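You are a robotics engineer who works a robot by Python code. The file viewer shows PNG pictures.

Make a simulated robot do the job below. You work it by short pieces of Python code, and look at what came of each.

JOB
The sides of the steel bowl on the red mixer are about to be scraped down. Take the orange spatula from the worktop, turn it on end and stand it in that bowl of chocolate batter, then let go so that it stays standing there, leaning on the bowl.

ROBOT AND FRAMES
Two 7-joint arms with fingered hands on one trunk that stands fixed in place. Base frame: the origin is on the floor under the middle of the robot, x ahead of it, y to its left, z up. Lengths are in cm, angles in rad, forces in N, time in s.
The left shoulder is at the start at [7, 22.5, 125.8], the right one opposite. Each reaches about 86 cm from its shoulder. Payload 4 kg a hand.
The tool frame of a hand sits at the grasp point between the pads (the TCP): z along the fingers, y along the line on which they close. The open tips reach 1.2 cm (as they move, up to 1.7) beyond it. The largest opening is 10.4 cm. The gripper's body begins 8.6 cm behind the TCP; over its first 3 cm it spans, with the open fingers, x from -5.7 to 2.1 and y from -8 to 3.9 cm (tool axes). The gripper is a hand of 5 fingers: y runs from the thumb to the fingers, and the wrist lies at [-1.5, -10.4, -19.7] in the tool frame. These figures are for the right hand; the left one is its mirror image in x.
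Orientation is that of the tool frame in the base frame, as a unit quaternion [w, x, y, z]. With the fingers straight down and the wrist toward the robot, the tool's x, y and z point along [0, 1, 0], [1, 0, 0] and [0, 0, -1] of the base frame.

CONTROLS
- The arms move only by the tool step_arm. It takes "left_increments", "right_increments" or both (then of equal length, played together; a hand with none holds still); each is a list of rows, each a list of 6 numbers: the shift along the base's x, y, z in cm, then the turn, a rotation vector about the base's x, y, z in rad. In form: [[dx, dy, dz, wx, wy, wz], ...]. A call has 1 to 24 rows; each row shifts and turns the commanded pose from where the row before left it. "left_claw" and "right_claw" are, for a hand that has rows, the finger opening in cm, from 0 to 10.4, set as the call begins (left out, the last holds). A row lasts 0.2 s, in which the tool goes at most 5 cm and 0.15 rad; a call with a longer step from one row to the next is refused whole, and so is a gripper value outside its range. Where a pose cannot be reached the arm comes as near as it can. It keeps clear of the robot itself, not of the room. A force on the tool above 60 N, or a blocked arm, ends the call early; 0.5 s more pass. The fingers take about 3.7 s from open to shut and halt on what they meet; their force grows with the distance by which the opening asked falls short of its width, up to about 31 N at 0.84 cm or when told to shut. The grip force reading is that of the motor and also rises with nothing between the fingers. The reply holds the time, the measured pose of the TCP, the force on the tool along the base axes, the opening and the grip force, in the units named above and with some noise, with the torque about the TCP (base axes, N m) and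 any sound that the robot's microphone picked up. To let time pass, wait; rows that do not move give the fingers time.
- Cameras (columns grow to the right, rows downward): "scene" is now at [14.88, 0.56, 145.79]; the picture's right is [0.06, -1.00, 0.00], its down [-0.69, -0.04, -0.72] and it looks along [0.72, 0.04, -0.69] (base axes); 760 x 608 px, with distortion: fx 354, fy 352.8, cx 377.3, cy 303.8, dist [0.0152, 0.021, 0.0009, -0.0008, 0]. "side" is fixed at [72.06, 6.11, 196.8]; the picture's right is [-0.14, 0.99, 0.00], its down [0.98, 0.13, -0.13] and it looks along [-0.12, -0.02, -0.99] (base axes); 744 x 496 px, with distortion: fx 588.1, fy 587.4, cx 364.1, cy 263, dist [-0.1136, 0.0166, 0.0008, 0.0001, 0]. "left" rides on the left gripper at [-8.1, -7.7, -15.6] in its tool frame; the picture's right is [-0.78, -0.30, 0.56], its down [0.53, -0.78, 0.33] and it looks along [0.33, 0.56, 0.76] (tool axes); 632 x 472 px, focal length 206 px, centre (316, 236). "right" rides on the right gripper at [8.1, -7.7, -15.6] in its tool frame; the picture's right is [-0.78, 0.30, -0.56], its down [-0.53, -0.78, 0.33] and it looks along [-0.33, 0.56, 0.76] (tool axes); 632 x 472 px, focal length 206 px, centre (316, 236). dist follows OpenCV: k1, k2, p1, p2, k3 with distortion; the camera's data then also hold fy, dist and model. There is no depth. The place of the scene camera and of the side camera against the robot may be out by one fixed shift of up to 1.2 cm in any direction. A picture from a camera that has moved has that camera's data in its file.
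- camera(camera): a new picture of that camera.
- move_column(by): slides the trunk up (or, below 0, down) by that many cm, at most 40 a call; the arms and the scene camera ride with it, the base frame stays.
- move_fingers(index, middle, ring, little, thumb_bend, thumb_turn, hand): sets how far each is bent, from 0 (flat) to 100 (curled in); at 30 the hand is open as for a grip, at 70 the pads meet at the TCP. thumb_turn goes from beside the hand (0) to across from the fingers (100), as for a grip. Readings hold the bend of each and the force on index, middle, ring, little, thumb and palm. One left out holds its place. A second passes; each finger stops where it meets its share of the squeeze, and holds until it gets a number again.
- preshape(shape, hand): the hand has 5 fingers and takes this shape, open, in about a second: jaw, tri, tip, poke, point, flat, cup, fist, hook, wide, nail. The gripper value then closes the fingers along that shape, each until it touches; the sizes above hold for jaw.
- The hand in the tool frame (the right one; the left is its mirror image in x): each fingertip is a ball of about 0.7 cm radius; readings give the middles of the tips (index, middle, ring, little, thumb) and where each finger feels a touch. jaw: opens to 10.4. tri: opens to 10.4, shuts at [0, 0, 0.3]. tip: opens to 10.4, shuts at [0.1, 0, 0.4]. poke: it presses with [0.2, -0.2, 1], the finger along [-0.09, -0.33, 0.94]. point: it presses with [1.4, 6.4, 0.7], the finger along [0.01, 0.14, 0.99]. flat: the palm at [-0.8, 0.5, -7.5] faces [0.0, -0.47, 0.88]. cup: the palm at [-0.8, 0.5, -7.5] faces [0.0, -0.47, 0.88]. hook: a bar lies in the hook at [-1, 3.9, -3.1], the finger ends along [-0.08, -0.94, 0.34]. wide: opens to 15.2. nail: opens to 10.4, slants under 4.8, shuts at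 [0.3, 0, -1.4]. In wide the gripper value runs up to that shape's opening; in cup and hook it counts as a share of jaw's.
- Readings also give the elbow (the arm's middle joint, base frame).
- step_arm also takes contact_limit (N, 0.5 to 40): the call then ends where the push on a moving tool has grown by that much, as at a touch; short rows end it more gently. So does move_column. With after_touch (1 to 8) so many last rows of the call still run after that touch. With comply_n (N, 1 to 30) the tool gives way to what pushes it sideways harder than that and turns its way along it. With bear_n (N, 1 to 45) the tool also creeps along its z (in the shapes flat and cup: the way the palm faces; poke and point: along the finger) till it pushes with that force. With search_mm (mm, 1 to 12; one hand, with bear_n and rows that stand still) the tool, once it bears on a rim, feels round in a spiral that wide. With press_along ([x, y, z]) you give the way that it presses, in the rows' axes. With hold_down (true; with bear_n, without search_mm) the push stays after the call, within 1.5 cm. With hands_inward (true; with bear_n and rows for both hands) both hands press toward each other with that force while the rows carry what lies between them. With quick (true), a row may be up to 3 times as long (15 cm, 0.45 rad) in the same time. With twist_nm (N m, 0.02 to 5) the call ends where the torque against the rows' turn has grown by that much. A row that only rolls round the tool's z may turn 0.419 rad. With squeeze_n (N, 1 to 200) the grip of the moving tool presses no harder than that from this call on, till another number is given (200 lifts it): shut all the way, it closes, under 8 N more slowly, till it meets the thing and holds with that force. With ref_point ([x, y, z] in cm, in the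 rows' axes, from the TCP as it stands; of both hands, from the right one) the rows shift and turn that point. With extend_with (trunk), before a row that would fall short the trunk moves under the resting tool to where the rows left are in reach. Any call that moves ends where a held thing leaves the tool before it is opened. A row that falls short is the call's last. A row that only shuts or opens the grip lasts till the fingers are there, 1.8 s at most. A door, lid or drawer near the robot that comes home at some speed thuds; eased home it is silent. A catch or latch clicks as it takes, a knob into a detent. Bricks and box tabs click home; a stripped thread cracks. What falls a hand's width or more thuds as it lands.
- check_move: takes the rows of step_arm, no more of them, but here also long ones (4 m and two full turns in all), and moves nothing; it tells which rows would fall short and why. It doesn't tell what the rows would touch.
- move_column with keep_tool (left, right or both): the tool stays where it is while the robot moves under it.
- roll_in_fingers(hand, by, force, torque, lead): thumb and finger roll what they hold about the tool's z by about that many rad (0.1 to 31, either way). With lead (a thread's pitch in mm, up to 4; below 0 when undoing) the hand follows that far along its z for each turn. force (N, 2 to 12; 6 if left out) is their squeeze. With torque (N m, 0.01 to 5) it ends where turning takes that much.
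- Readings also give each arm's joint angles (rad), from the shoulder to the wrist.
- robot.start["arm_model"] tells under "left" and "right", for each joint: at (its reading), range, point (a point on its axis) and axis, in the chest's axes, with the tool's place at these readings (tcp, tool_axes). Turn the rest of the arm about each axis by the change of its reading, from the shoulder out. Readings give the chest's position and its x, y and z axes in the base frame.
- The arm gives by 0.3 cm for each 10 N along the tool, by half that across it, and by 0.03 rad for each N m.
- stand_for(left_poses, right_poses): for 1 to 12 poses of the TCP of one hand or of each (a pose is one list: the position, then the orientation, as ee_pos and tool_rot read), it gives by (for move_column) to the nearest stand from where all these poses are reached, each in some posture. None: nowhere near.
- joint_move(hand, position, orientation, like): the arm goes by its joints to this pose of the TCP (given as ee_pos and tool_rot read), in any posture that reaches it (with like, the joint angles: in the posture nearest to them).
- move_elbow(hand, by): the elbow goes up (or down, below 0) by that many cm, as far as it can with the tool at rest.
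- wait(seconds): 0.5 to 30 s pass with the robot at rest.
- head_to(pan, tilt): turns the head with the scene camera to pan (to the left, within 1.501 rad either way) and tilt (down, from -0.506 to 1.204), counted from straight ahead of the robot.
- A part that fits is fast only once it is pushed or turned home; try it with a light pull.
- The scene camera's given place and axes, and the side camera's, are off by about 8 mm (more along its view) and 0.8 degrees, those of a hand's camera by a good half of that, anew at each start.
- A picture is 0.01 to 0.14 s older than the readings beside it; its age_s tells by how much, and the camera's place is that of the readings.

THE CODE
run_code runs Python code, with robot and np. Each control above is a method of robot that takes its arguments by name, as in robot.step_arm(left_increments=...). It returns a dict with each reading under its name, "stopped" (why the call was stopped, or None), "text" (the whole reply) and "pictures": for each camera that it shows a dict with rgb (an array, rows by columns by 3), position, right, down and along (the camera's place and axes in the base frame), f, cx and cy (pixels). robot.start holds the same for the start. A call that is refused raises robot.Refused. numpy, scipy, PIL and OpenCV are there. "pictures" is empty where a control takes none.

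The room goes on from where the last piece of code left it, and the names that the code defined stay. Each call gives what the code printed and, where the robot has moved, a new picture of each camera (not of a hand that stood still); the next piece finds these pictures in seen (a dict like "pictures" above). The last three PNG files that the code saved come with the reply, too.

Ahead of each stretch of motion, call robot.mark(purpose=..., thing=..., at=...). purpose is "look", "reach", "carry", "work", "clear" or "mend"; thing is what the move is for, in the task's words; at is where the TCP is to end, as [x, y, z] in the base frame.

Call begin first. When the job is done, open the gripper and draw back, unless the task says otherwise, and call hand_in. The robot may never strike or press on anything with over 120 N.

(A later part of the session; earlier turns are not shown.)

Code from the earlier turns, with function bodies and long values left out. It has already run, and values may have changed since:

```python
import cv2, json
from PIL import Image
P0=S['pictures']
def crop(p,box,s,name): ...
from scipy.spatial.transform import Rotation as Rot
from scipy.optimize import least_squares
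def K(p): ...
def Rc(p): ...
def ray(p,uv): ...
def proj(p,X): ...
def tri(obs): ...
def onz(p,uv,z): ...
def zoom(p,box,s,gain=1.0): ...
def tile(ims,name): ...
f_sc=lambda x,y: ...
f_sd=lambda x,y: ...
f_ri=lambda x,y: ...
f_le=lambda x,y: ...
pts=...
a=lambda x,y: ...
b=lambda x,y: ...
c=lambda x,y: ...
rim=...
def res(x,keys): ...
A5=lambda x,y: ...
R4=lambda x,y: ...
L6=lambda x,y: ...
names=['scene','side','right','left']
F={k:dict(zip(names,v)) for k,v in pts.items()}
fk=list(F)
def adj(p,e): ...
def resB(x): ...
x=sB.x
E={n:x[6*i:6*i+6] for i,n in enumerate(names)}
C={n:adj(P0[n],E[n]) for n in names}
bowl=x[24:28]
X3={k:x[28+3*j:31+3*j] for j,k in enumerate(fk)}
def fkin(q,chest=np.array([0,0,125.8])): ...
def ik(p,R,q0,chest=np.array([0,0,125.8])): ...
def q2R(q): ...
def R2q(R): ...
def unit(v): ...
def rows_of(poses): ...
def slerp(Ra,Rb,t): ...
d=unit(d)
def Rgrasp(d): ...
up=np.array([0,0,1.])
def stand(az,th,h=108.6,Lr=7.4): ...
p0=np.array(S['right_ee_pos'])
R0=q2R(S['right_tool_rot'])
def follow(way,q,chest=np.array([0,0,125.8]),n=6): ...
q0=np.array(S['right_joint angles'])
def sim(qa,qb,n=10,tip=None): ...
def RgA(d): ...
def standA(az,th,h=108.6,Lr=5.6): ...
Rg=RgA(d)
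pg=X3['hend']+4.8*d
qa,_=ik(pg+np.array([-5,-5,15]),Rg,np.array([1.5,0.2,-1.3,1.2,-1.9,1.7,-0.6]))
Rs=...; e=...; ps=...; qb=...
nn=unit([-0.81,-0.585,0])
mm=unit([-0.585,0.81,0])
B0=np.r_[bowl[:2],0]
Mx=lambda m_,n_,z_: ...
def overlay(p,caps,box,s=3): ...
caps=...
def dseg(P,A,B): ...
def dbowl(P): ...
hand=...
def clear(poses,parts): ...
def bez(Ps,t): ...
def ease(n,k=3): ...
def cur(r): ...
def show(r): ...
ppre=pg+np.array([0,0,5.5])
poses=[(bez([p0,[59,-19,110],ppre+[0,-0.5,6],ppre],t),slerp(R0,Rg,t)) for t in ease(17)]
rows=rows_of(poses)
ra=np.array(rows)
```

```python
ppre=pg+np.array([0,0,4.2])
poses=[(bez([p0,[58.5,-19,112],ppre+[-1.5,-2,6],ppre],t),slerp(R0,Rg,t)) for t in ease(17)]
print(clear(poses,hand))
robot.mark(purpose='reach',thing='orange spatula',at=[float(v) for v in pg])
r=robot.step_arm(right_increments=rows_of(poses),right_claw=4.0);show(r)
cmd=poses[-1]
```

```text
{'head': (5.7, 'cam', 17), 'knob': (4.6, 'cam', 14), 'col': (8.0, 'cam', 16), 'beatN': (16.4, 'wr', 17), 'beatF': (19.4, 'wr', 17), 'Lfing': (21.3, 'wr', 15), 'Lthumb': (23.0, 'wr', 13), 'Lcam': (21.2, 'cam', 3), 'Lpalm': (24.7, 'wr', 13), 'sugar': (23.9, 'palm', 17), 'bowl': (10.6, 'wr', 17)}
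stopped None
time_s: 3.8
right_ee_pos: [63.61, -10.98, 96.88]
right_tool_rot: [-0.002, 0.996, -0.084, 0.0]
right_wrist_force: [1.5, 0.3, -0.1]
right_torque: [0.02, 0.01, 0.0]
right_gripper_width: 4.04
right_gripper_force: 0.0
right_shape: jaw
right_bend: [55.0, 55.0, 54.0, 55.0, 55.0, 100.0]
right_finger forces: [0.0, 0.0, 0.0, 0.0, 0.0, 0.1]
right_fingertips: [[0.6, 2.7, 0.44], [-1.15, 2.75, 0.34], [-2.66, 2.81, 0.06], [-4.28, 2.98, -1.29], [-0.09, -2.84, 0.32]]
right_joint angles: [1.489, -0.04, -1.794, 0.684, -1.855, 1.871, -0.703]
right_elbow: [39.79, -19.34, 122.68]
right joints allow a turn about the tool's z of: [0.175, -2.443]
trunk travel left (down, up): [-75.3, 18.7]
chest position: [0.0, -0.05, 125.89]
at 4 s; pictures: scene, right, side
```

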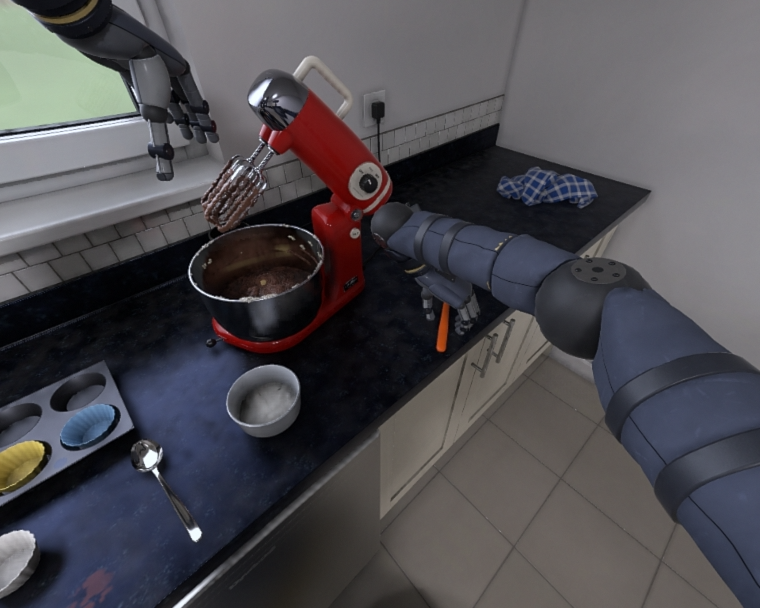

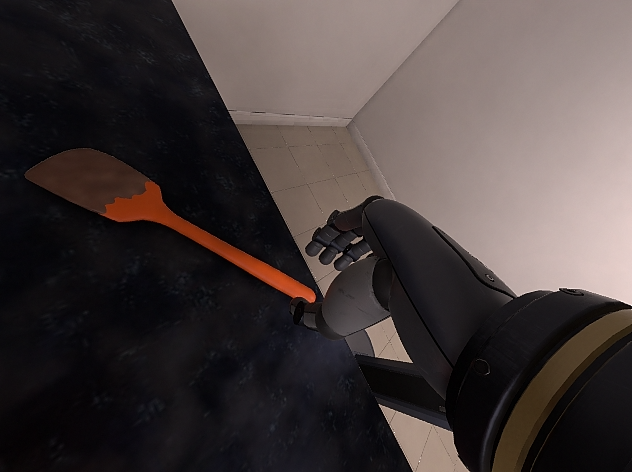

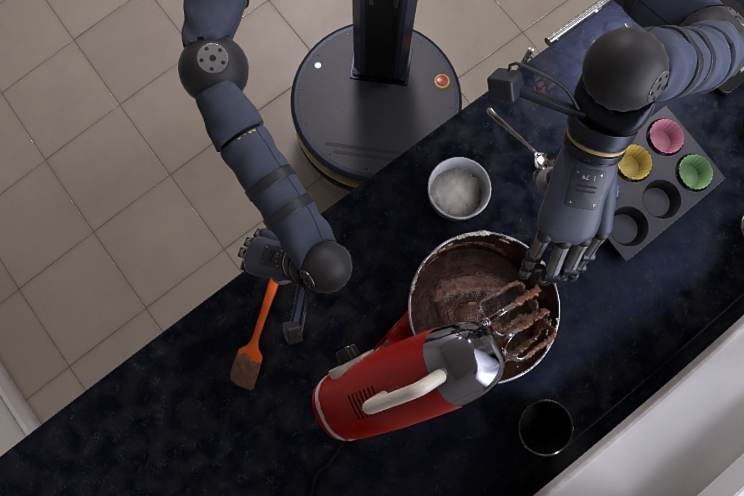

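```python
P1=dict(seen);r1=r
pc,Rcur=cur(r)
def marks(p,Xs,box,s,gain=1.5):
    im=np.array(zoom(p,box,s,gain))
    for X in Xs:
        uv=(proj(p,X)[0]-box[:2])*s;cv2.drawMarker(im,(int(uv[0]),int(uv[1])),(0,255,0),cv2.MARKER_CROSS,10,1)
    return Image.fromarray(im)
tips=[pc+Rcur@np.array(t) for t in r['right_fingertips']]
Xs=[X3[k] for k in pts]+tips+[np.r_[pg[:2],92.2]]
marks(P1['right'],Xs,(10,130,390,350),3).save('a.png')
marks(P1['right'],Xs,(220,200,380,340),6).save('b.png')
marks(adj(P1['scene'],E['scene']),Xs,(400,270,500,370),8).save('c.png')
print({k:v for k,v in P1['right'].items() if k!='rgb'})
```

```text
{'position': array([ 72.94,  -4.79, 112.48]), 'right': array([-0.81, -0.17,  0.56]), 'down': array([-0.4 ,  0.86, -0.33]), 'along': array([-0.42, -0.49, -0.76]), 'f': 206.2, 'cx': 316.0, 'cy': 236.0, 'age_s': 0.031}
at 4 s; pictures: a.png, b.png, c.png
```

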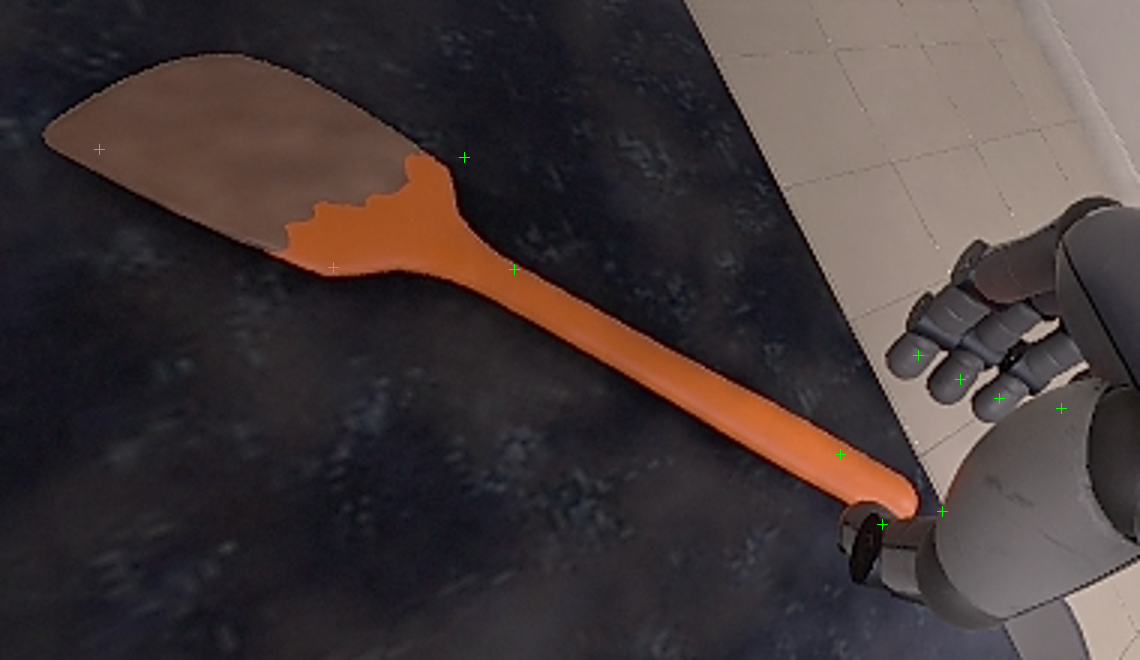

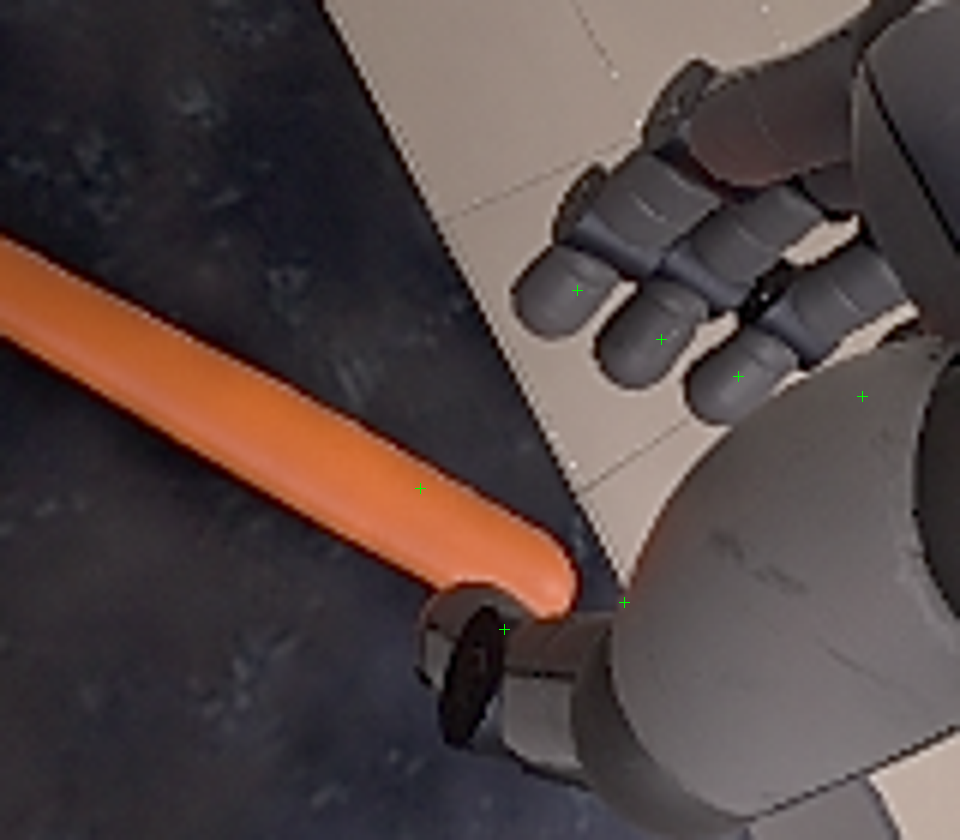

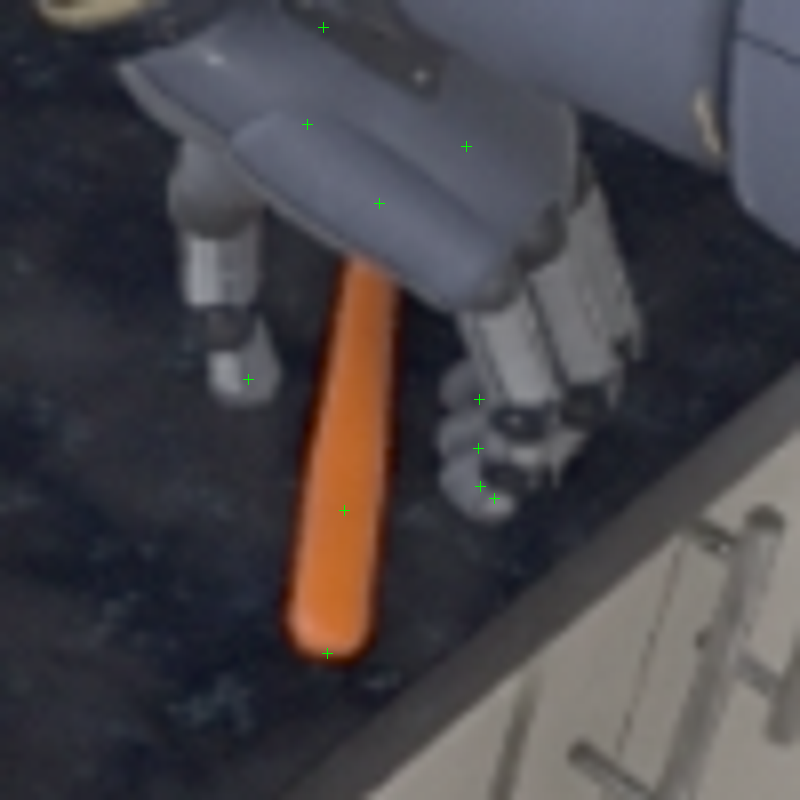

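```python
a3=lambda x,y:(10+x/3,130+y/3); b6=lambda x,y:(220+x/6,200+y/6); c8=lambda x,y:(400+x/8,270+y/8)
V={'scene':P0['scene'],'side':P0['side'],'right':P0['right'],'left':P0['left'],'right1':P1['right'],'scene1':P1['scene']}
own={'scene':0,'side':1,'right':2,'left':3,'right1':2,'scene1':0}
F['corner']['right1']=a3(43,136);F['shL']['right1']=a3(275,252);F['shR']['right1']=a3(425,155);F['hend']['right1']=b6(570,603)
F['shL']['scene']=f_sc(150,198)
known=[('right1',b6(555,298),tips[0]),('right1',b6(634,350),tips[1]),('right1',b6(722,388),tips[2]),('right1',b6(472,635),tips[4]),
('scene1',c8(248,375),tips[4]),('scene1',c8(470,388),tips[0]),('scene1',c8(468,438),tips[1]),('scene1',c8(472,482),tips[2])]
def adjc(p,e):
    M=Rc(p).T;return adj(p,np.r_[M@e[:3],M@e[3:]])
def resB(x):
    C={n:adjc(V[n],x[6*i:6*i+6]) for n,i in own.items()}
    r=[]
    for i in range(4):
        s=(0.7,0.009) if i<2 else (0.3,0.006)
        r+=list(x[6*i:6*i+3]/s[0])+list(x[6*i+3:6*i+6]/s[1])
    bw=x[24:28]
    for n in rim:
        for uv in rim[n]:
            X=onz(C[n],uv,bw[2]); r.append((np.hypot(*(X[:2]-bw[:2]))-bw[3])/0.15)
    for j,k in enumerate(fk):
        X=x[28+3*j:31+3*j]
        for n,uv in F[k].items(): r+=list((proj(C[n],X)[0]-uv)/(1.2 if n=='right1' else 0.6))
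    for n,uv,X in known: r+=list((proj(C[n],X)[0]-uv)/0.8)
    return np.array(r)
x1=x.copy();x1[:24]=0
sB=least_squares(resB,x1,loss='soft_l1');x2=sB.x
E2={n:x2[6*i:6*i+6] for i,n in enumerate(names)}
for n in names:print(n,E2[n][:3],np.degrees(E2[n][3:]))
bowl=x2[24:28];print('bowl',bowl,'rms',np.sqrt(np.mean(sB.fun**2)),sB.fun[-16:])
X3={k:x2[28+3*j:31+3*j] for j,k in enumerate(fk)}
for k in fk:print(k,X3[k])
def cam(p,n):return adjc(p,E2[n])
def omask(p):
    a_=p['rgb'].astype(int);return (a_[...,0]>110)&(a_[...,0]>a_[...,2]*2.0)&(a_[...,1]>a_[...,0]*0.27)&(a_[...,1]<a_[...,0]*0.62)
for nm,p in(('right',P1['right']),('scene',P0['scene']),('side',P0['side']),('left',P0['left']),('right',P0['right'])):
    cc=cam(p,nm);vv,uu=np.nonzero(omask(p))
    Q=np.array([onz(cc,(u+.5,v+.5),X3['hend'][2]) for u,v in zip(uu,vv)]);T=(Q-pc)@Rcur
    T=T[(abs(T[:,1])<4)&(T[:,0]>-7)&(T[:,0]<22)]
    print(nm,'xmin',T[:,0].min(),[(x_,round(T[abs(T[:,0]-x_)<1,1].mean(),2),round(np.ptp(T[abs(T[:,0]-x_)<1,1]),2)) for x_ in(-2,0,2,5,8,11)])
```

```text
scene [ 0.81  0.13 -0.06] [0.44 0.26 0.18]
side [ 0.37  0.16 -0.43] [-0.3  -0.28  0.26]
right [ 0.39 -0.14  0.41] [-0.14  0.02 -0.07]
left [-0.12  0.11 -0.17] [ 0.03 -0.13 -0.37]
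bowl [ 65.84  23.71 108.14  11.48] rms 0.5995008836957416 [-0.31 -0.11  1.15 -0.57 -0.89 -0.67  0.41  2.17 -0.94 -0.28  0.33  0.78
  0.48  0.54  0.04 -0.4 ]
hend [ 59.44 -10.51  91.55]
corner [ 84.82 -12.47  91.15]
shL [ 79.81 -11.54  91.62]
shR [ 78.71 -16.08  91.53]
neck [ 76.11 -13.33  91.6 ]
tilt [ 76.24   7.34 107.33]
hinge [ 76.22   6.91 111.52]
knob [ 74.43   4.11 118.95]
spot1 [70.44 26.36 98.44]
spot2 [64.91 23.29 98.91]
label [74.47  8.73 95.47]
beatN [ 68.77  21.18 122.97]
beatF [ 72.22  23.68 122.92]
crumb [ 76.69  20.7  105.64]
right xmin -4.221002339757446 [(-2, np.float64(0.25), np.float64(1.86)), (0, np.float64(0.14), np.float64(1.86)), (2, np.float64(0.15), np.float64(1.83)), (5, np.float64(0.15), np.float64(1.6)), (8, np.float64(0.12), np.float64(1.31)), (11, np.float64(0.17), np.float64(1.24))]
scene xmin -4.0687756736662894 [(-2, np.float64(0.15), np.float64(1.72)), (0, np.float64(0.19), np.float64(1.75)), (2, np.float64(0.18), np.float64(1.7)), (5, np.float64(0.17), np.float64(1.37)), (8, np.float64(0.16), np.float64(1.21)), (11, np.float64(0.18), np.float64(1.08))]
side xmin -4.108793830300803 [(-2, np.float64(0.11), np.float64(1.81)), (0, np.float64(0.14), np.float64(1.8)), (2, np.float64(0.13), np.float64(1.68)), (5, np.float64(0.19), np.float64(1.5)), (8, np.float64(0.18), np.float64(1.26)), (11, np.float64(0.22), np.float64(1.15))]
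left xmin -4.082578735152237 [(-2, np.float64(0.13), np.float64(1.76)), (0, np.float64(0.17), np.float64(1.85)), (2, np.float64(0.18), np.float64(1.8)), (5, np.float64(0.15), np.float64(1.52)), (8, np.float64(0.21), np.float64(1.34)), (11, np.float64(0.24), np.float64(1.15))]
right xmin -4.129198747648756 [(-2, np.float64(0.23), np.float64(1.81)), (0, np.float64(0.29), np.float64(1.84)), (2, np.float64(0.24), np.float64(1.74)), (5, np.float64(0.24), np.float64(1.47)), (8, np.float64(0.26), np.float64(1.2)), (11, np.float64(0.24), np.float64(0.88))]
at 4 s; pictures: none, as the robot has not moved
```

```python
sh=Rcur@np.array([0.7,0.15,0]);sh[2]=0
dz=[1.2,1.2,0.9,0.5]+[0.2]*10
rows=[[float(sh[0]/2*(i<2)),float(sh[1]/2*(i<2)),-z_,0,0,0] for i,z_ in enumerate(dz)]
robot.mark(purpose='reach',thing='orange spatula',at=[float(pc[0]+sh[0]),float(pc[1]+sh[1]),92.1])
r=robot.step_arm(right_increments=rows,contact_limit=3.5);show(r)
```

```text
stopped stopped in row 11 (right hand): the force on the tool changed by as much as was asked; the commanded pose now lies on the row's line, as far along as the tool got
time_s: 7.2
right_ee_pos: [64.28, -11.27, 92.25]
right_tool_rot: [-0.002, 0.997, -0.083, 0.0]
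right_wrist_force: [1.0, 0.0, 0.5]
right_torque: [0.03, -0.01, 0.02]
right_gripper_width: 4.06
right_gripper_force: 0.1
right_shape: jaw
right_bend: [55.0, 55.0, 54.0, 55.0, 54.0, 100.0]
right_finger forces: [0.5, 0.0, 0.0, 0.0, 0.0, 0.0]
right_fingertips: [[0.6, 2.7, 0.44], [-1.15, 2.75, 0.34], [-2.66, 2.81, 0.06], [-4.28, 2.98, -1.29], [0.03, -2.85, 0.27]]
right_touch: [[1.03, 2.73, 1.19], -, -, -, -]
right_joint angles: [1.4, -0.12, -1.831, 0.49, -1.887, 1.772, -0.773]
right_elbow: [38.83, -16.53, 119.97]
right joints allow a turn about the tool's z of: [0.0, -2.269]
trunk travel left (down, up): [-75.3, 18.7]
chest position: [-0.02, -0.06, 125.88]
stopped in row 11 (right hand): the force on the tool changed by as much as was asked; the commanded pose now lies on the row's line, as far along as the tool got
at 7 s; pictures: scene, right, side
```

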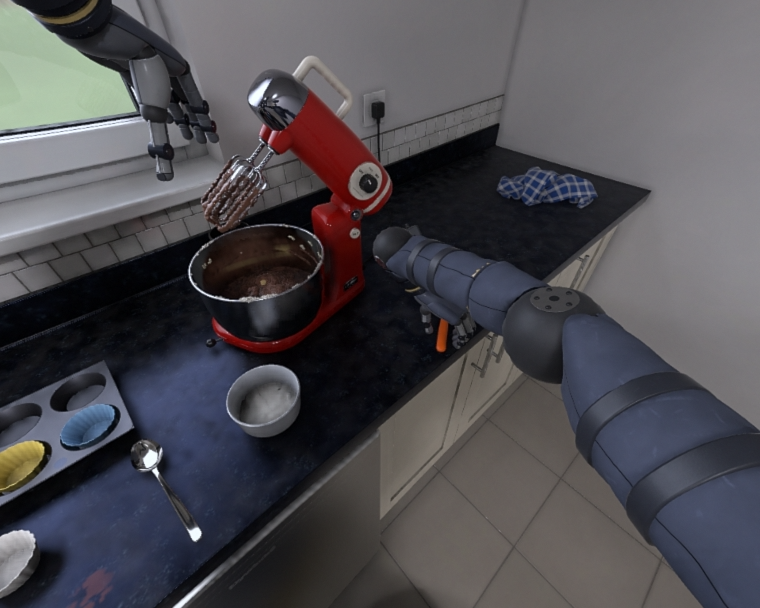

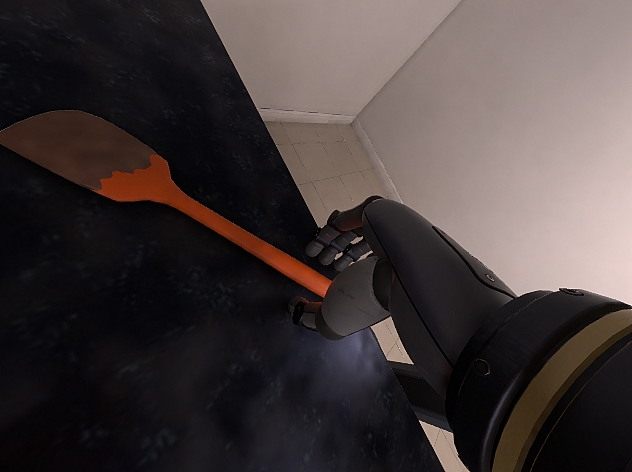

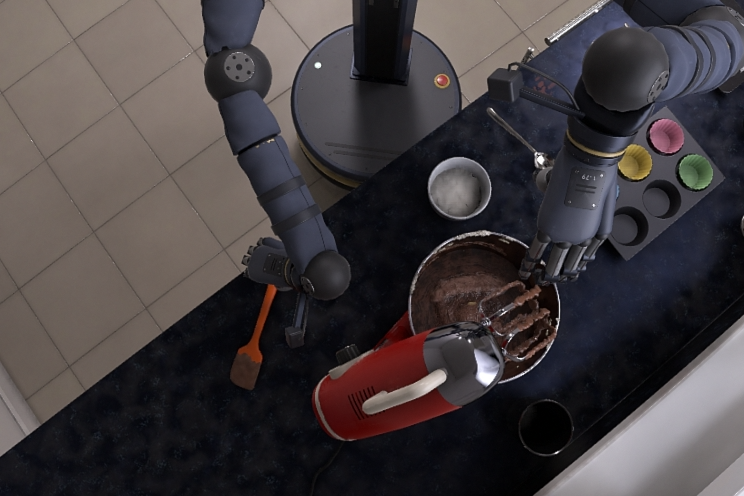

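```python
P2=dict(seen);r2=r
r=robot.step_arm(right_increments=[[0]*6]*2,right_claw=0,squeeze_n=16);show(r)
pp=robot.camera(camera='right')['pictures']['right']
tile([zoom(P2['right'],(240,200,380,340),5,1.8),zoom(pp,(240,200,380,340),5,1.8)],'a.png')
```

```text
stopped None
time_s: 9.2
right_ee_pos: [64.28, -11.24, 92.3]
right_tool_rot: [-0.002, 0.997, -0.083, 0.0]
right_wrist_force: [1.2, 0.4, 2.3]
right_mean force: [0.05, 0.15, 1.69]
right_torque: [0.04, 0.0, 0.03]
right_gripper_width: 1.21
right_gripper_force: 4.5
right_shape: jaw
right_bend: [65.0, 65.0, 68.0, 70.0, 65.0, 100.0]
right_finger forces: [2.3, 1.7, 1.0, 0.1, 5.6, 0.0]
right_fingertips: [[0.58, 1.27, 0.42], [-1.1, 1.28, 0.4], [-2.79, 1.05, 0.0], [-4.32, 1.0, -1.19], [-0.01, -1.48, 0.31]]
right_touch: [[0.59, 0.81, 0.56], [-1.15, 0.8, 0.59], [-2.62, 0.6, 0.44], -, [0.04, -0.94, 0.57]]
right_joint angles: [1.4, -0.12, -1.831, 0.49, -1.887, 1.773, -0.775]
right_elbow: [38.83, -16.53, 119.97]
right joints allow a turn about the tool's z of: [0.0, -2.269]
trunk travel left (down, up): [-75.3, 18.7]
chest position: [-0.03, -0.04, 125.89]
at 9 s; pictures: scene, right, side, a.png
```

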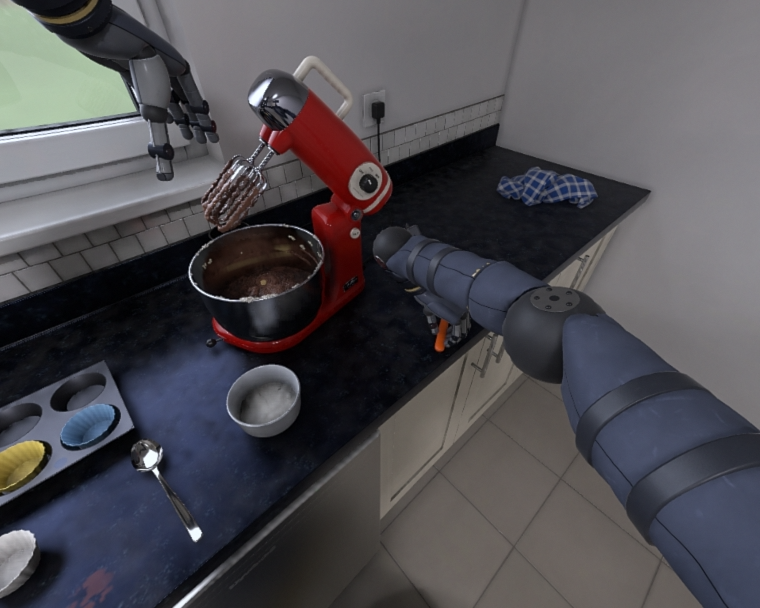

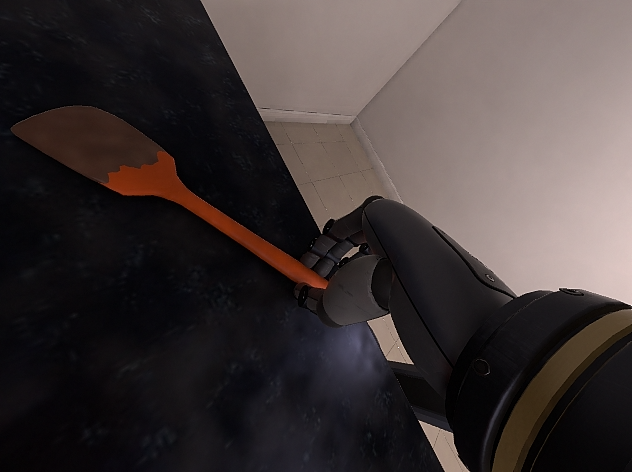

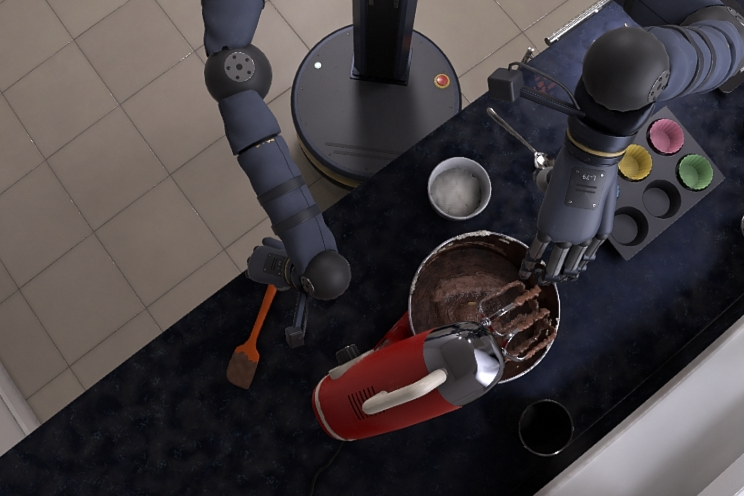

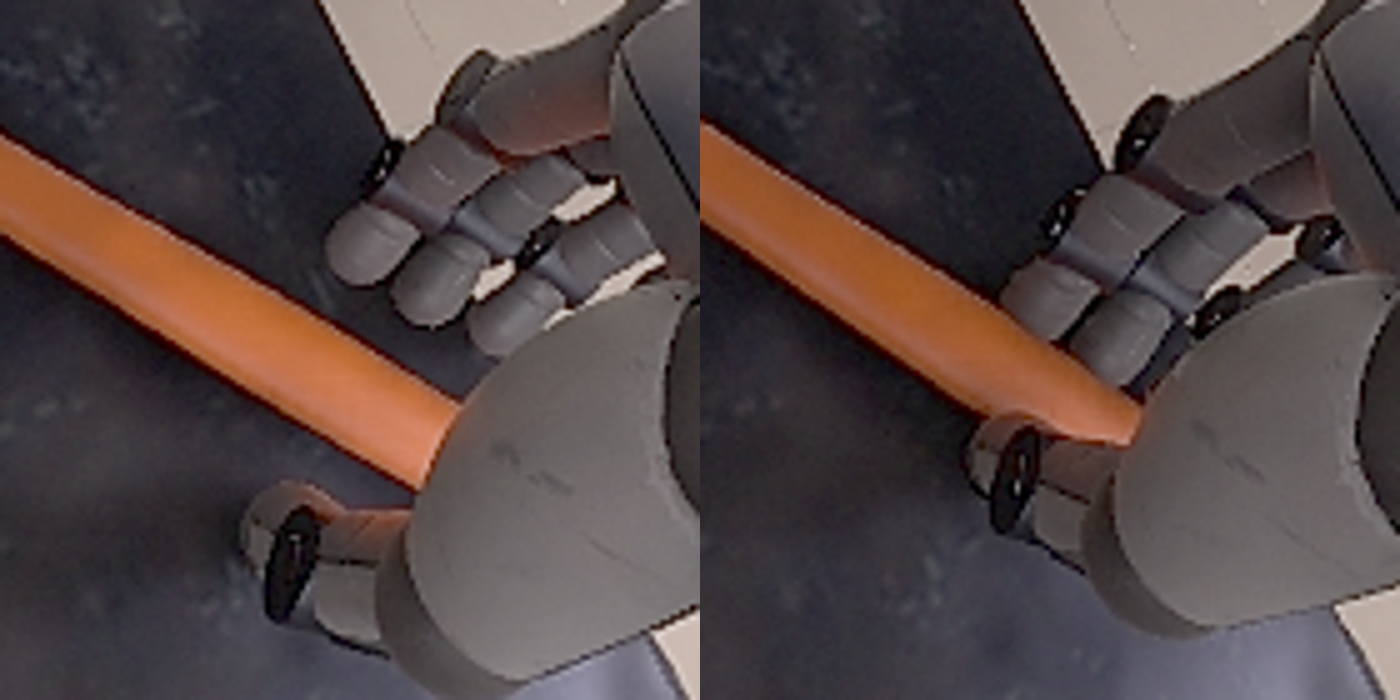

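```python
r=robot.camera(camera='right');show(r)
```

```text
stopped None
taken
at 9 s; pictures: none, as the robot has not moved
```

```python
r=robot.wait(seconds=0.5);show(r)
```

```text
stopped None
time_s: 9.7
right_ee_pos: [64.24, -11.34, 92.23]
right_tool_rot: [-0.002, 0.997, -0.083, 0.0]
right_wrist_force: [-0.4, 0.0, 2.6]
right_mean force: [0.05, 0.35, 2.45]
right_torque: [0.01, 0.03, 0.01]
right_gripper_width: 1.17
right_gripper_force: 4.9
right_shape: jaw
right_bend: [65.0, 65.0, 68.0, 70.0, 65.0, 100.0]
right_finger forces: [2.5, 1.7, 0.9, 0.1, 5.6, 0.0]
right_fingertips: [[0.58, 1.27, 0.42], [-1.1, 1.28, 0.4], [-2.79, 1.05, 0.0], [-4.32, 1.0, -1.19], [-0.01, -1.48, 0.31]]
right_touch: [[0.56, 0.79, 0.58], [-1.13, 0.79, 0.66], [-2.68, 0.6, 0.46], -, [0.0, -0.88, 0.53]]
right_joint angles: [1.4, -0.12, -1.831, 0.49, -1.887, 1.773, -0.775]
right_elbow: [38.83, -16.53, 119.97]
trunk travel left (down, up): [-75.3, 18.7]
chest position: [-0.02, -0.05, 125.89]
at 10 s; pictures: scene, side
```

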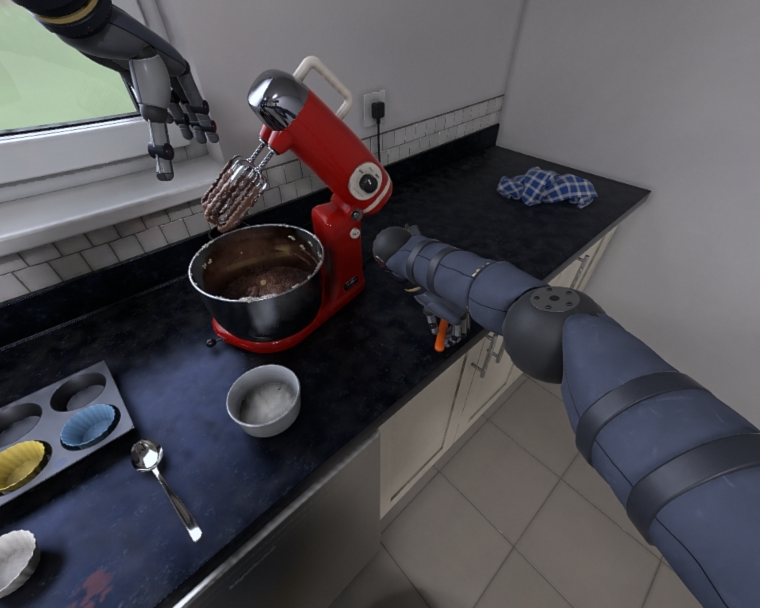

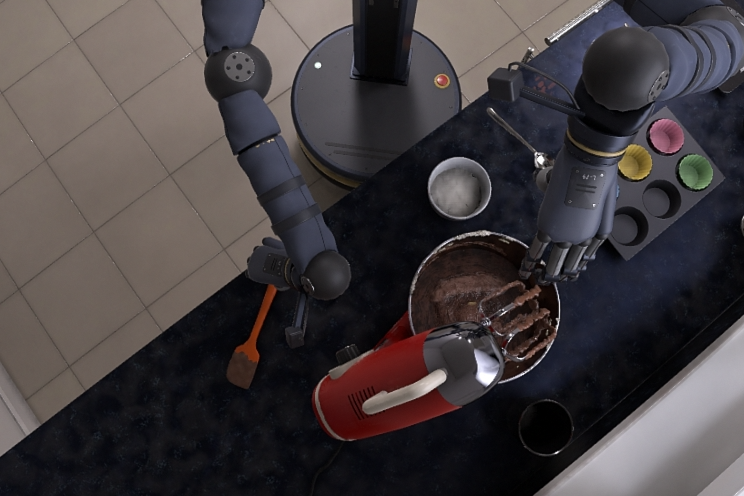

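```python
P3r=pp;r3=r
ps,Rs=standA(np.radians(-140),np.radians(20),h=bowl[2])
robot.mark(purpose='carry',thing='orange spatula',at=[float(v) for v in ps])
r=robot.step_arm(right_increments=[[0,0,z_,0,0,0] for z_ in(0.3,0.5,0.7,0.7,0.5)]);show(r)
pp=robot.camera(camera='right')['pictures']['right']
tile([zoom(P3r,(0,80,360,340),2,1.5),zoom(pp,(0,80,360,340),2,1.5)],'a.png')
```

```text
stopped stopped in row 5 (right hand): the held thing left the tool; the commanded pose is now the measured one
time_s: 11.3
right_ee_pos: [64.42, -11.37, 94.75]
right_tool_rot: [-0.002, 0.997, -0.083, 0.0]
right_wrist_force: [0.6, 0.1, -0.7]
right_torque: [0.0, -0.04, 0.0]
right_gripper_width: 0.68
right_gripper_force: 0.1
right_shape: jaw
right_bend: [69.0, 68.0, 70.0, 70.0, 68.0, 100.0]
right_finger forces: [0.1, 0.1, 0.1, 0.1, 0.1, 0.0]
right_fingertips: [[0.61, 0.9, 0.39], [-1.1, 1.03, 0.39], [-2.78, 0.82, 0.03], [-4.26, 0.87, -1.19], [0.04, -0.69, 0.26]]
right_joint angles: [1.449, -0.086, -1.817, 0.571, -1.871, 1.819, -0.752]
right_elbow: [39.3, -17.74, 121.15]
right joints allow a turn about the tool's z of: [0.0, -2.269]
trunk travel left (down, up): [-75.3, 18.7]
chest position: [0.02, -0.06, 125.88]
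stopped in row 5 (right hand): the held thing left the tool; the commanded pose is now the measured one
at 11 s; pictures: scene, right, side, a.png
```

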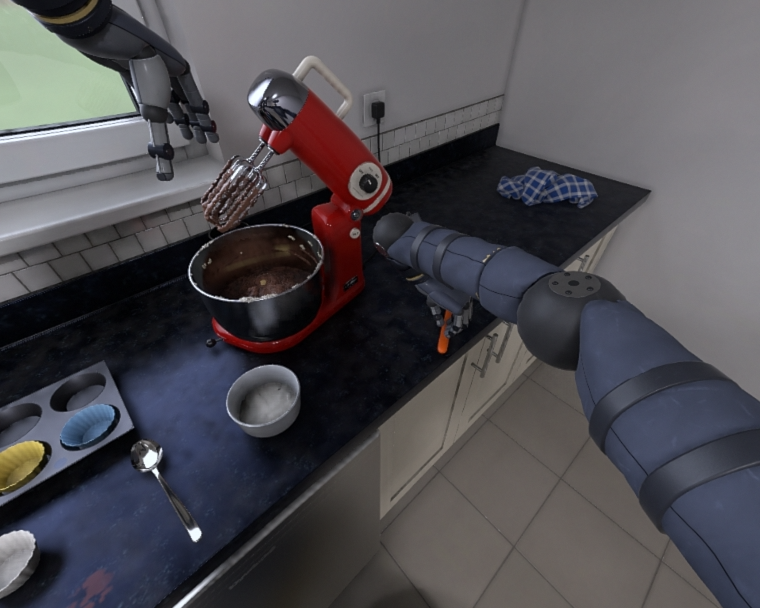

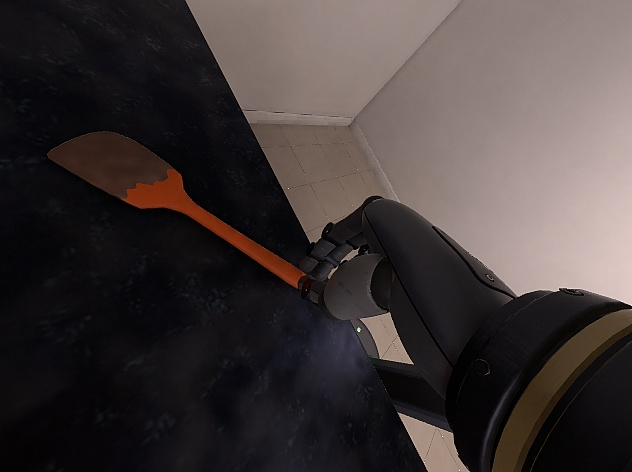

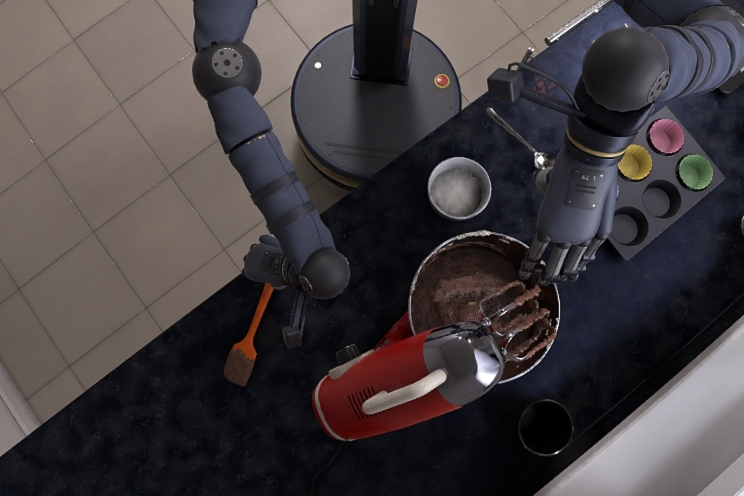

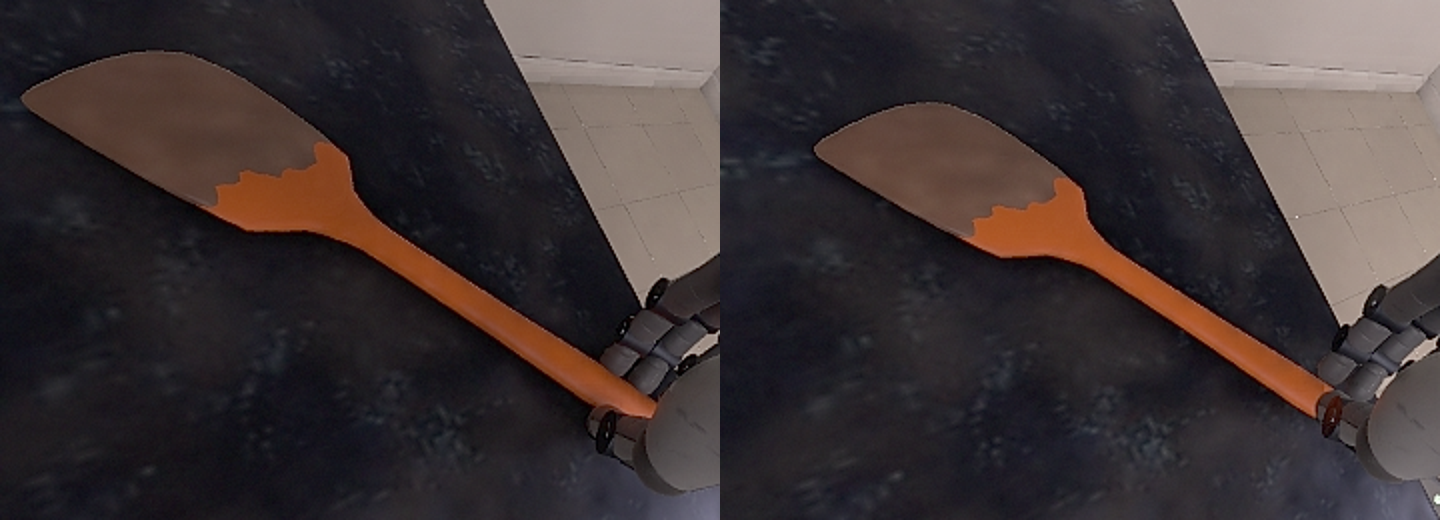

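```python
def spat_on_table(p,nm,z=91.55):
    cc=cam(p,nm);vv,uu=np.nonzero(omask(p))
    Q=np.array([onz(cc,(u+.5,v+.5),z) for u,v in zip(uu,vv)])
    Q=Q[(Q[:,0]>56)&(Q[:,0]<76)&(abs(Q[:,1]+12)<5)]
    k=np.polyfit(Q[:,0]-66,Q[:,1],1);return k,Q[:,0].min(),Q[:,0].max()
pl=robot.camera(camera='left')['pictures']['left']
for nm,p in(('right',seen['right']),('side',seen['side']),('scene',seen['scene']),('left',pl)):
    k,a_,b_=spat_on_table(p,nm);print(nm,'slope %.3f y66 %.2f'%tuple(k),a_,b_)
robot.mark(purpose='mend',thing='orange spatula',at=[66.0,-12.1,91.0])
r=robot.preshape(shape='nail',hand='right');show(r)
```

```text
right slope -0.246 y66 -11.95 63.33848318375775 75.99682543041679
side slope -0.253 y66 -11.86 66.12668243306813 75.97849241230578
scene slope -0.159 y66 -11.73 59.22268715955505 70.50359866813251
left slope -0.188 y66 -11.90 59.6733525495422 65.0775046815879
stopped None
time_s: 12.3
right_ee_pos: [64.4, -11.37, 94.74]
right_tool_rot: [-0.002, 0.997, -0.083, 0.0]
right_wrist_force: [-0.4, 0.4, -0.5]
right_torque: [0.01, 0.02, 0.0]
right_gripper_width: 9.21
right_gripper_force: 0.2
right_shape: nail
right_bend: [32.0, 92.0, 93.0, 94.0, 34.0, 98.0]
right_finger forces: [0.0, 0.1, 0.1, 0.0, 0.0, 0.1]
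right_fingertips: [[0.11, 5.73, 0.34], [-0.91, -0.38, -4.61], [-2.54, -0.95, -5.31], [-3.55, -0.94, -5.84], [0.12, -5.62, 0.24]]
right_joint angles: [1.449, -0.086, -1.817, 0.571, -1.871, 1.819, -0.754]
right_elbow: [39.2, -18.19, 121.24]
trunk travel left (down, up): [-75.3, 18.7]
chest position: [0.0, -0.06, 125.88]
at 12 s; pictures: scene, right, side
```

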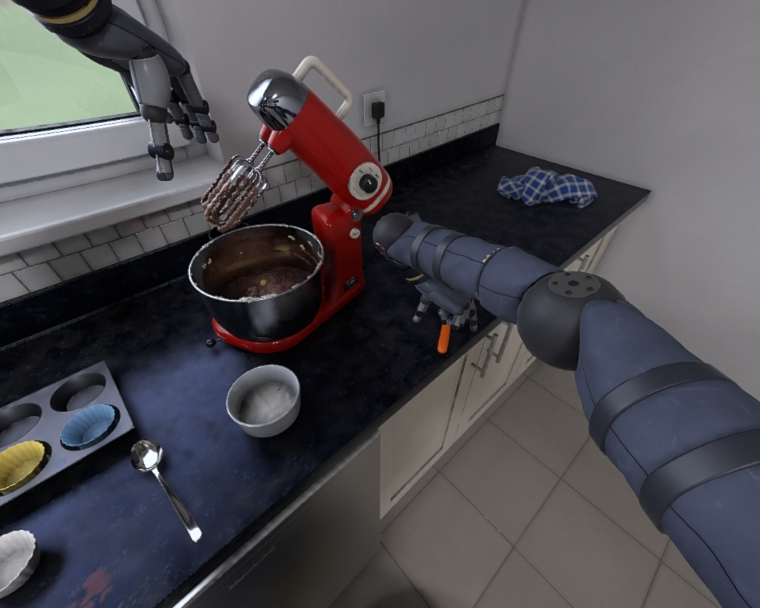

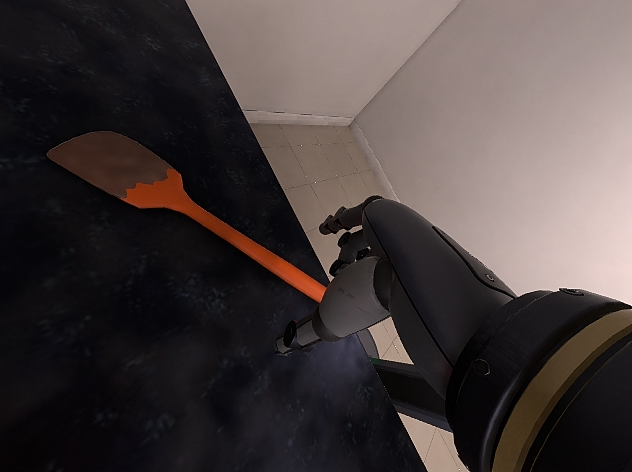

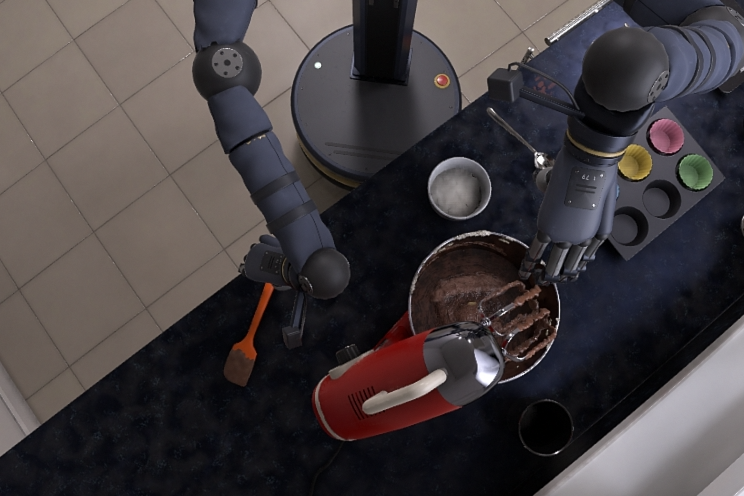

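```python
pc,Rcur=cur(r)
d=unit([1,-0.248,0]);G=np.array([66,-11.92,91.05])+1.0*d
def gp(tilt,h):
    R_=RgA(d)@Rot.from_rotvec([0,np.radians(tilt),0]).as_matrix()
    return G+h*up-R_@np.array([0.3,0,-0.6]),R_
for tl in(0,5,8,12):
    A,B=gp(tl,1.8),gp(tl,-0.2)
    q,e=ik(*B,np.array(r['right_joint angles']));print(tl,B[0],B[1][:,2],q,round(e,2),clear([A,B],hand)['knob'])
    print(robot.check_move(right_increments=rows_of([(pc,Rcur),A,B]))['text'].split('\n')[0])
zoom(seen['right'],(260,190,400,370),6,2.0).save('a.png')
```

```text
0 [ 66.68 -12.09  90.25] [ 0.  0. -1.] [ 1.33 -0.26 -1.84  0.13 -1.9   1.69 -0.9 ] 1.65 (5.3, 'wr', 0)
right hand would fall short: row 1, 2 (row 1: the arm is stretched; short by 1.6 cm and 0.035 rad; the last pose is in reach with the trunk moved by -15.0 cm; with extend_with the robot looks for a place from which the rows are in reach)
5 [ 66.73 -12.1   90.23] [ 0.08 -0.02 -1.  ] [ 1.32 -0.27 -1.87  0.13 -1.93  1.65 -0.83] 0.62 (6.2, 'wr', 0)
right hand would fall short: row 2 (row 2: joint 4 at its end (1 is at the shoulder); short by 2.1 cm and 0.0 rad; the last pose is in reach with the trunk moved by -5.0 cm; with extend_with the robot looks for a place from which the rows are in reach)
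8 [ 66.76 -12.11  90.21] [ 0.14 -0.03 -0.99] [ 1.33 -0.25 -1.88  0.19 -1.94  1.64 -0.77] 0.05 (6.9, 'wr', 0)
every row is in reach
12 [ 66.81 -12.12  90.2 ] [ 0.2  -0.05 -0.98] [ 1.36 -0.14 -1.88  0.46 -1.97  1.66 -0.58] 0.0 (7.9, 'wr', 0)
every row is in reach
at 15 s; pictures: scene, right, side, a.png
```

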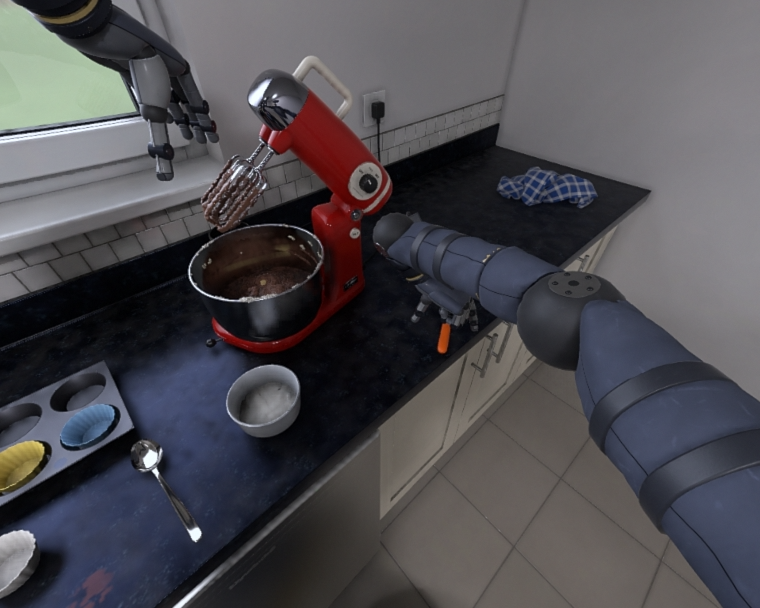

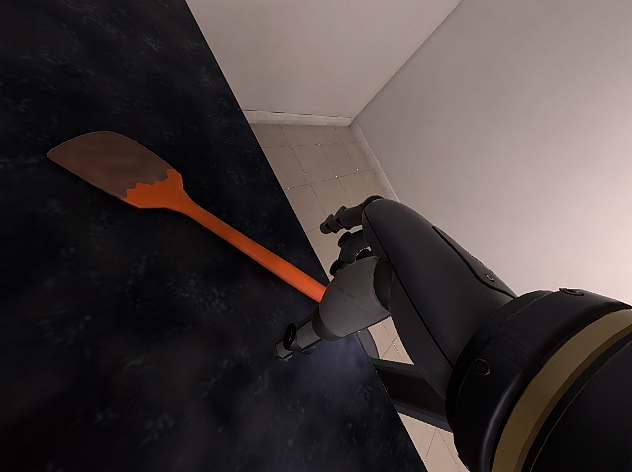

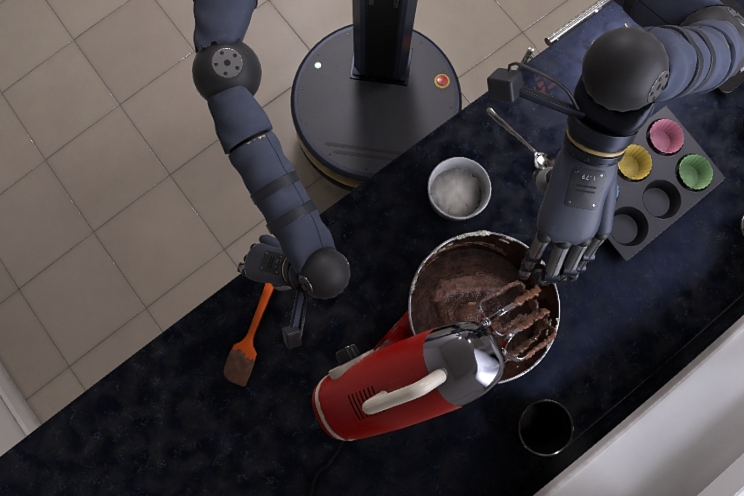

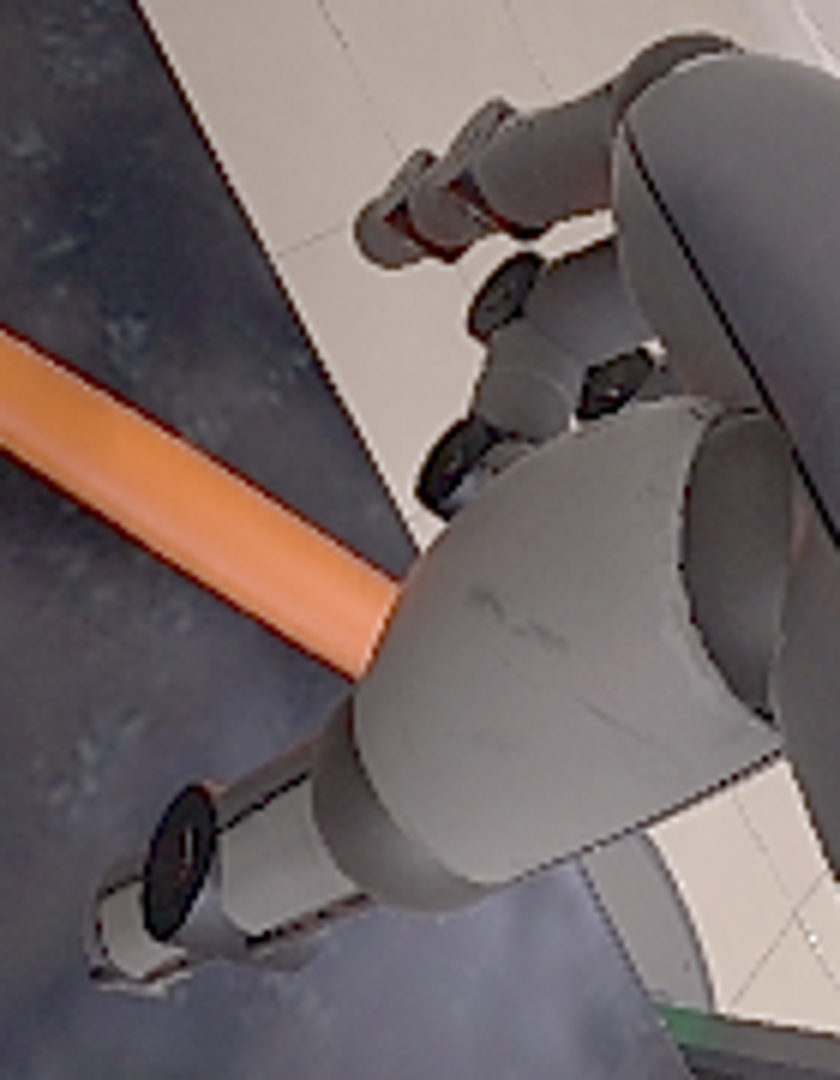

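```python
A=gp(10,2.2)
poses=[(pc+(A[0]-pc)*t,slerp(Rcur,A[1],t)) for t in ease(11)]
robot.mark(purpose='mend',thing='orange spatula',at=[float(v) for v in gp(10,0)[0]])
r=robot.step_arm(right_increments=rows_of(poses),right_claw=2.8);show(r)
pp=robot.camera(camera='right')['pictures']['right'];psn=robot.camera(camera='scene')['pictures']['scene']
pc,Rcur=cur(r);tips=[pc+Rcur@np.array(t) for t in r['right_fingertips']];print(tips[0],tips[4],(tips[0]+tips[4])/2-G)
marks(cam(pp,'right'),[tips[0],tips[4],G+0.5*up],(250,190,390,340),6,2.0).save('a.png')
marks(cam(psn,'scene'),[tips[0],tips[4],G+0.5*up],(400,270,500,370),8,1.6).save('b.png')
```

```text
stopped None
time_s: 17.2
right_ee_pos: [66.79, -12.02, 92.66]
right_tool_rot: [0.009, 0.989, -0.123, 0.086]
right_wrist_force: [0.2, 0.8, 0.5]
right_torque: [0.0, 0.01, 0.01]
right_gripper_width: 2.82
right_gripper_force: 0.1
right_shape: nail
right_bend: [71.0, 93.0, 95.0, 96.0, 50.0, 100.0]
right_finger forces: [0.0, 0.0, 0.1, 0.1, 0.0, 0.0]
right_fingertips: [[0.16, 2.15, -1.37], [-0.85, -0.45, -4.74], [-2.52, -0.73, -5.56], [-3.7, -0.71, -6.26], [0.18, -2.2, -1.46]]
right_joint angles: [1.384, -0.124, -1.785, 0.482, -2.014, 1.726, -0.625]
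right_elbow: [38.84, -16.33, 119.22]
right joints allow a turn about the tool's z of: [0.0, -2.443]
trunk travel left (down, up): [-75.3, 18.7]
chest position: [0.01, -0.04, 125.9]
[ 66.19 -14.09  94.03] [67.26 -9.87 94.14] [-0.25  0.18  3.03]
at 17 s; pictures: scene, right, side, a.png, b.png
```

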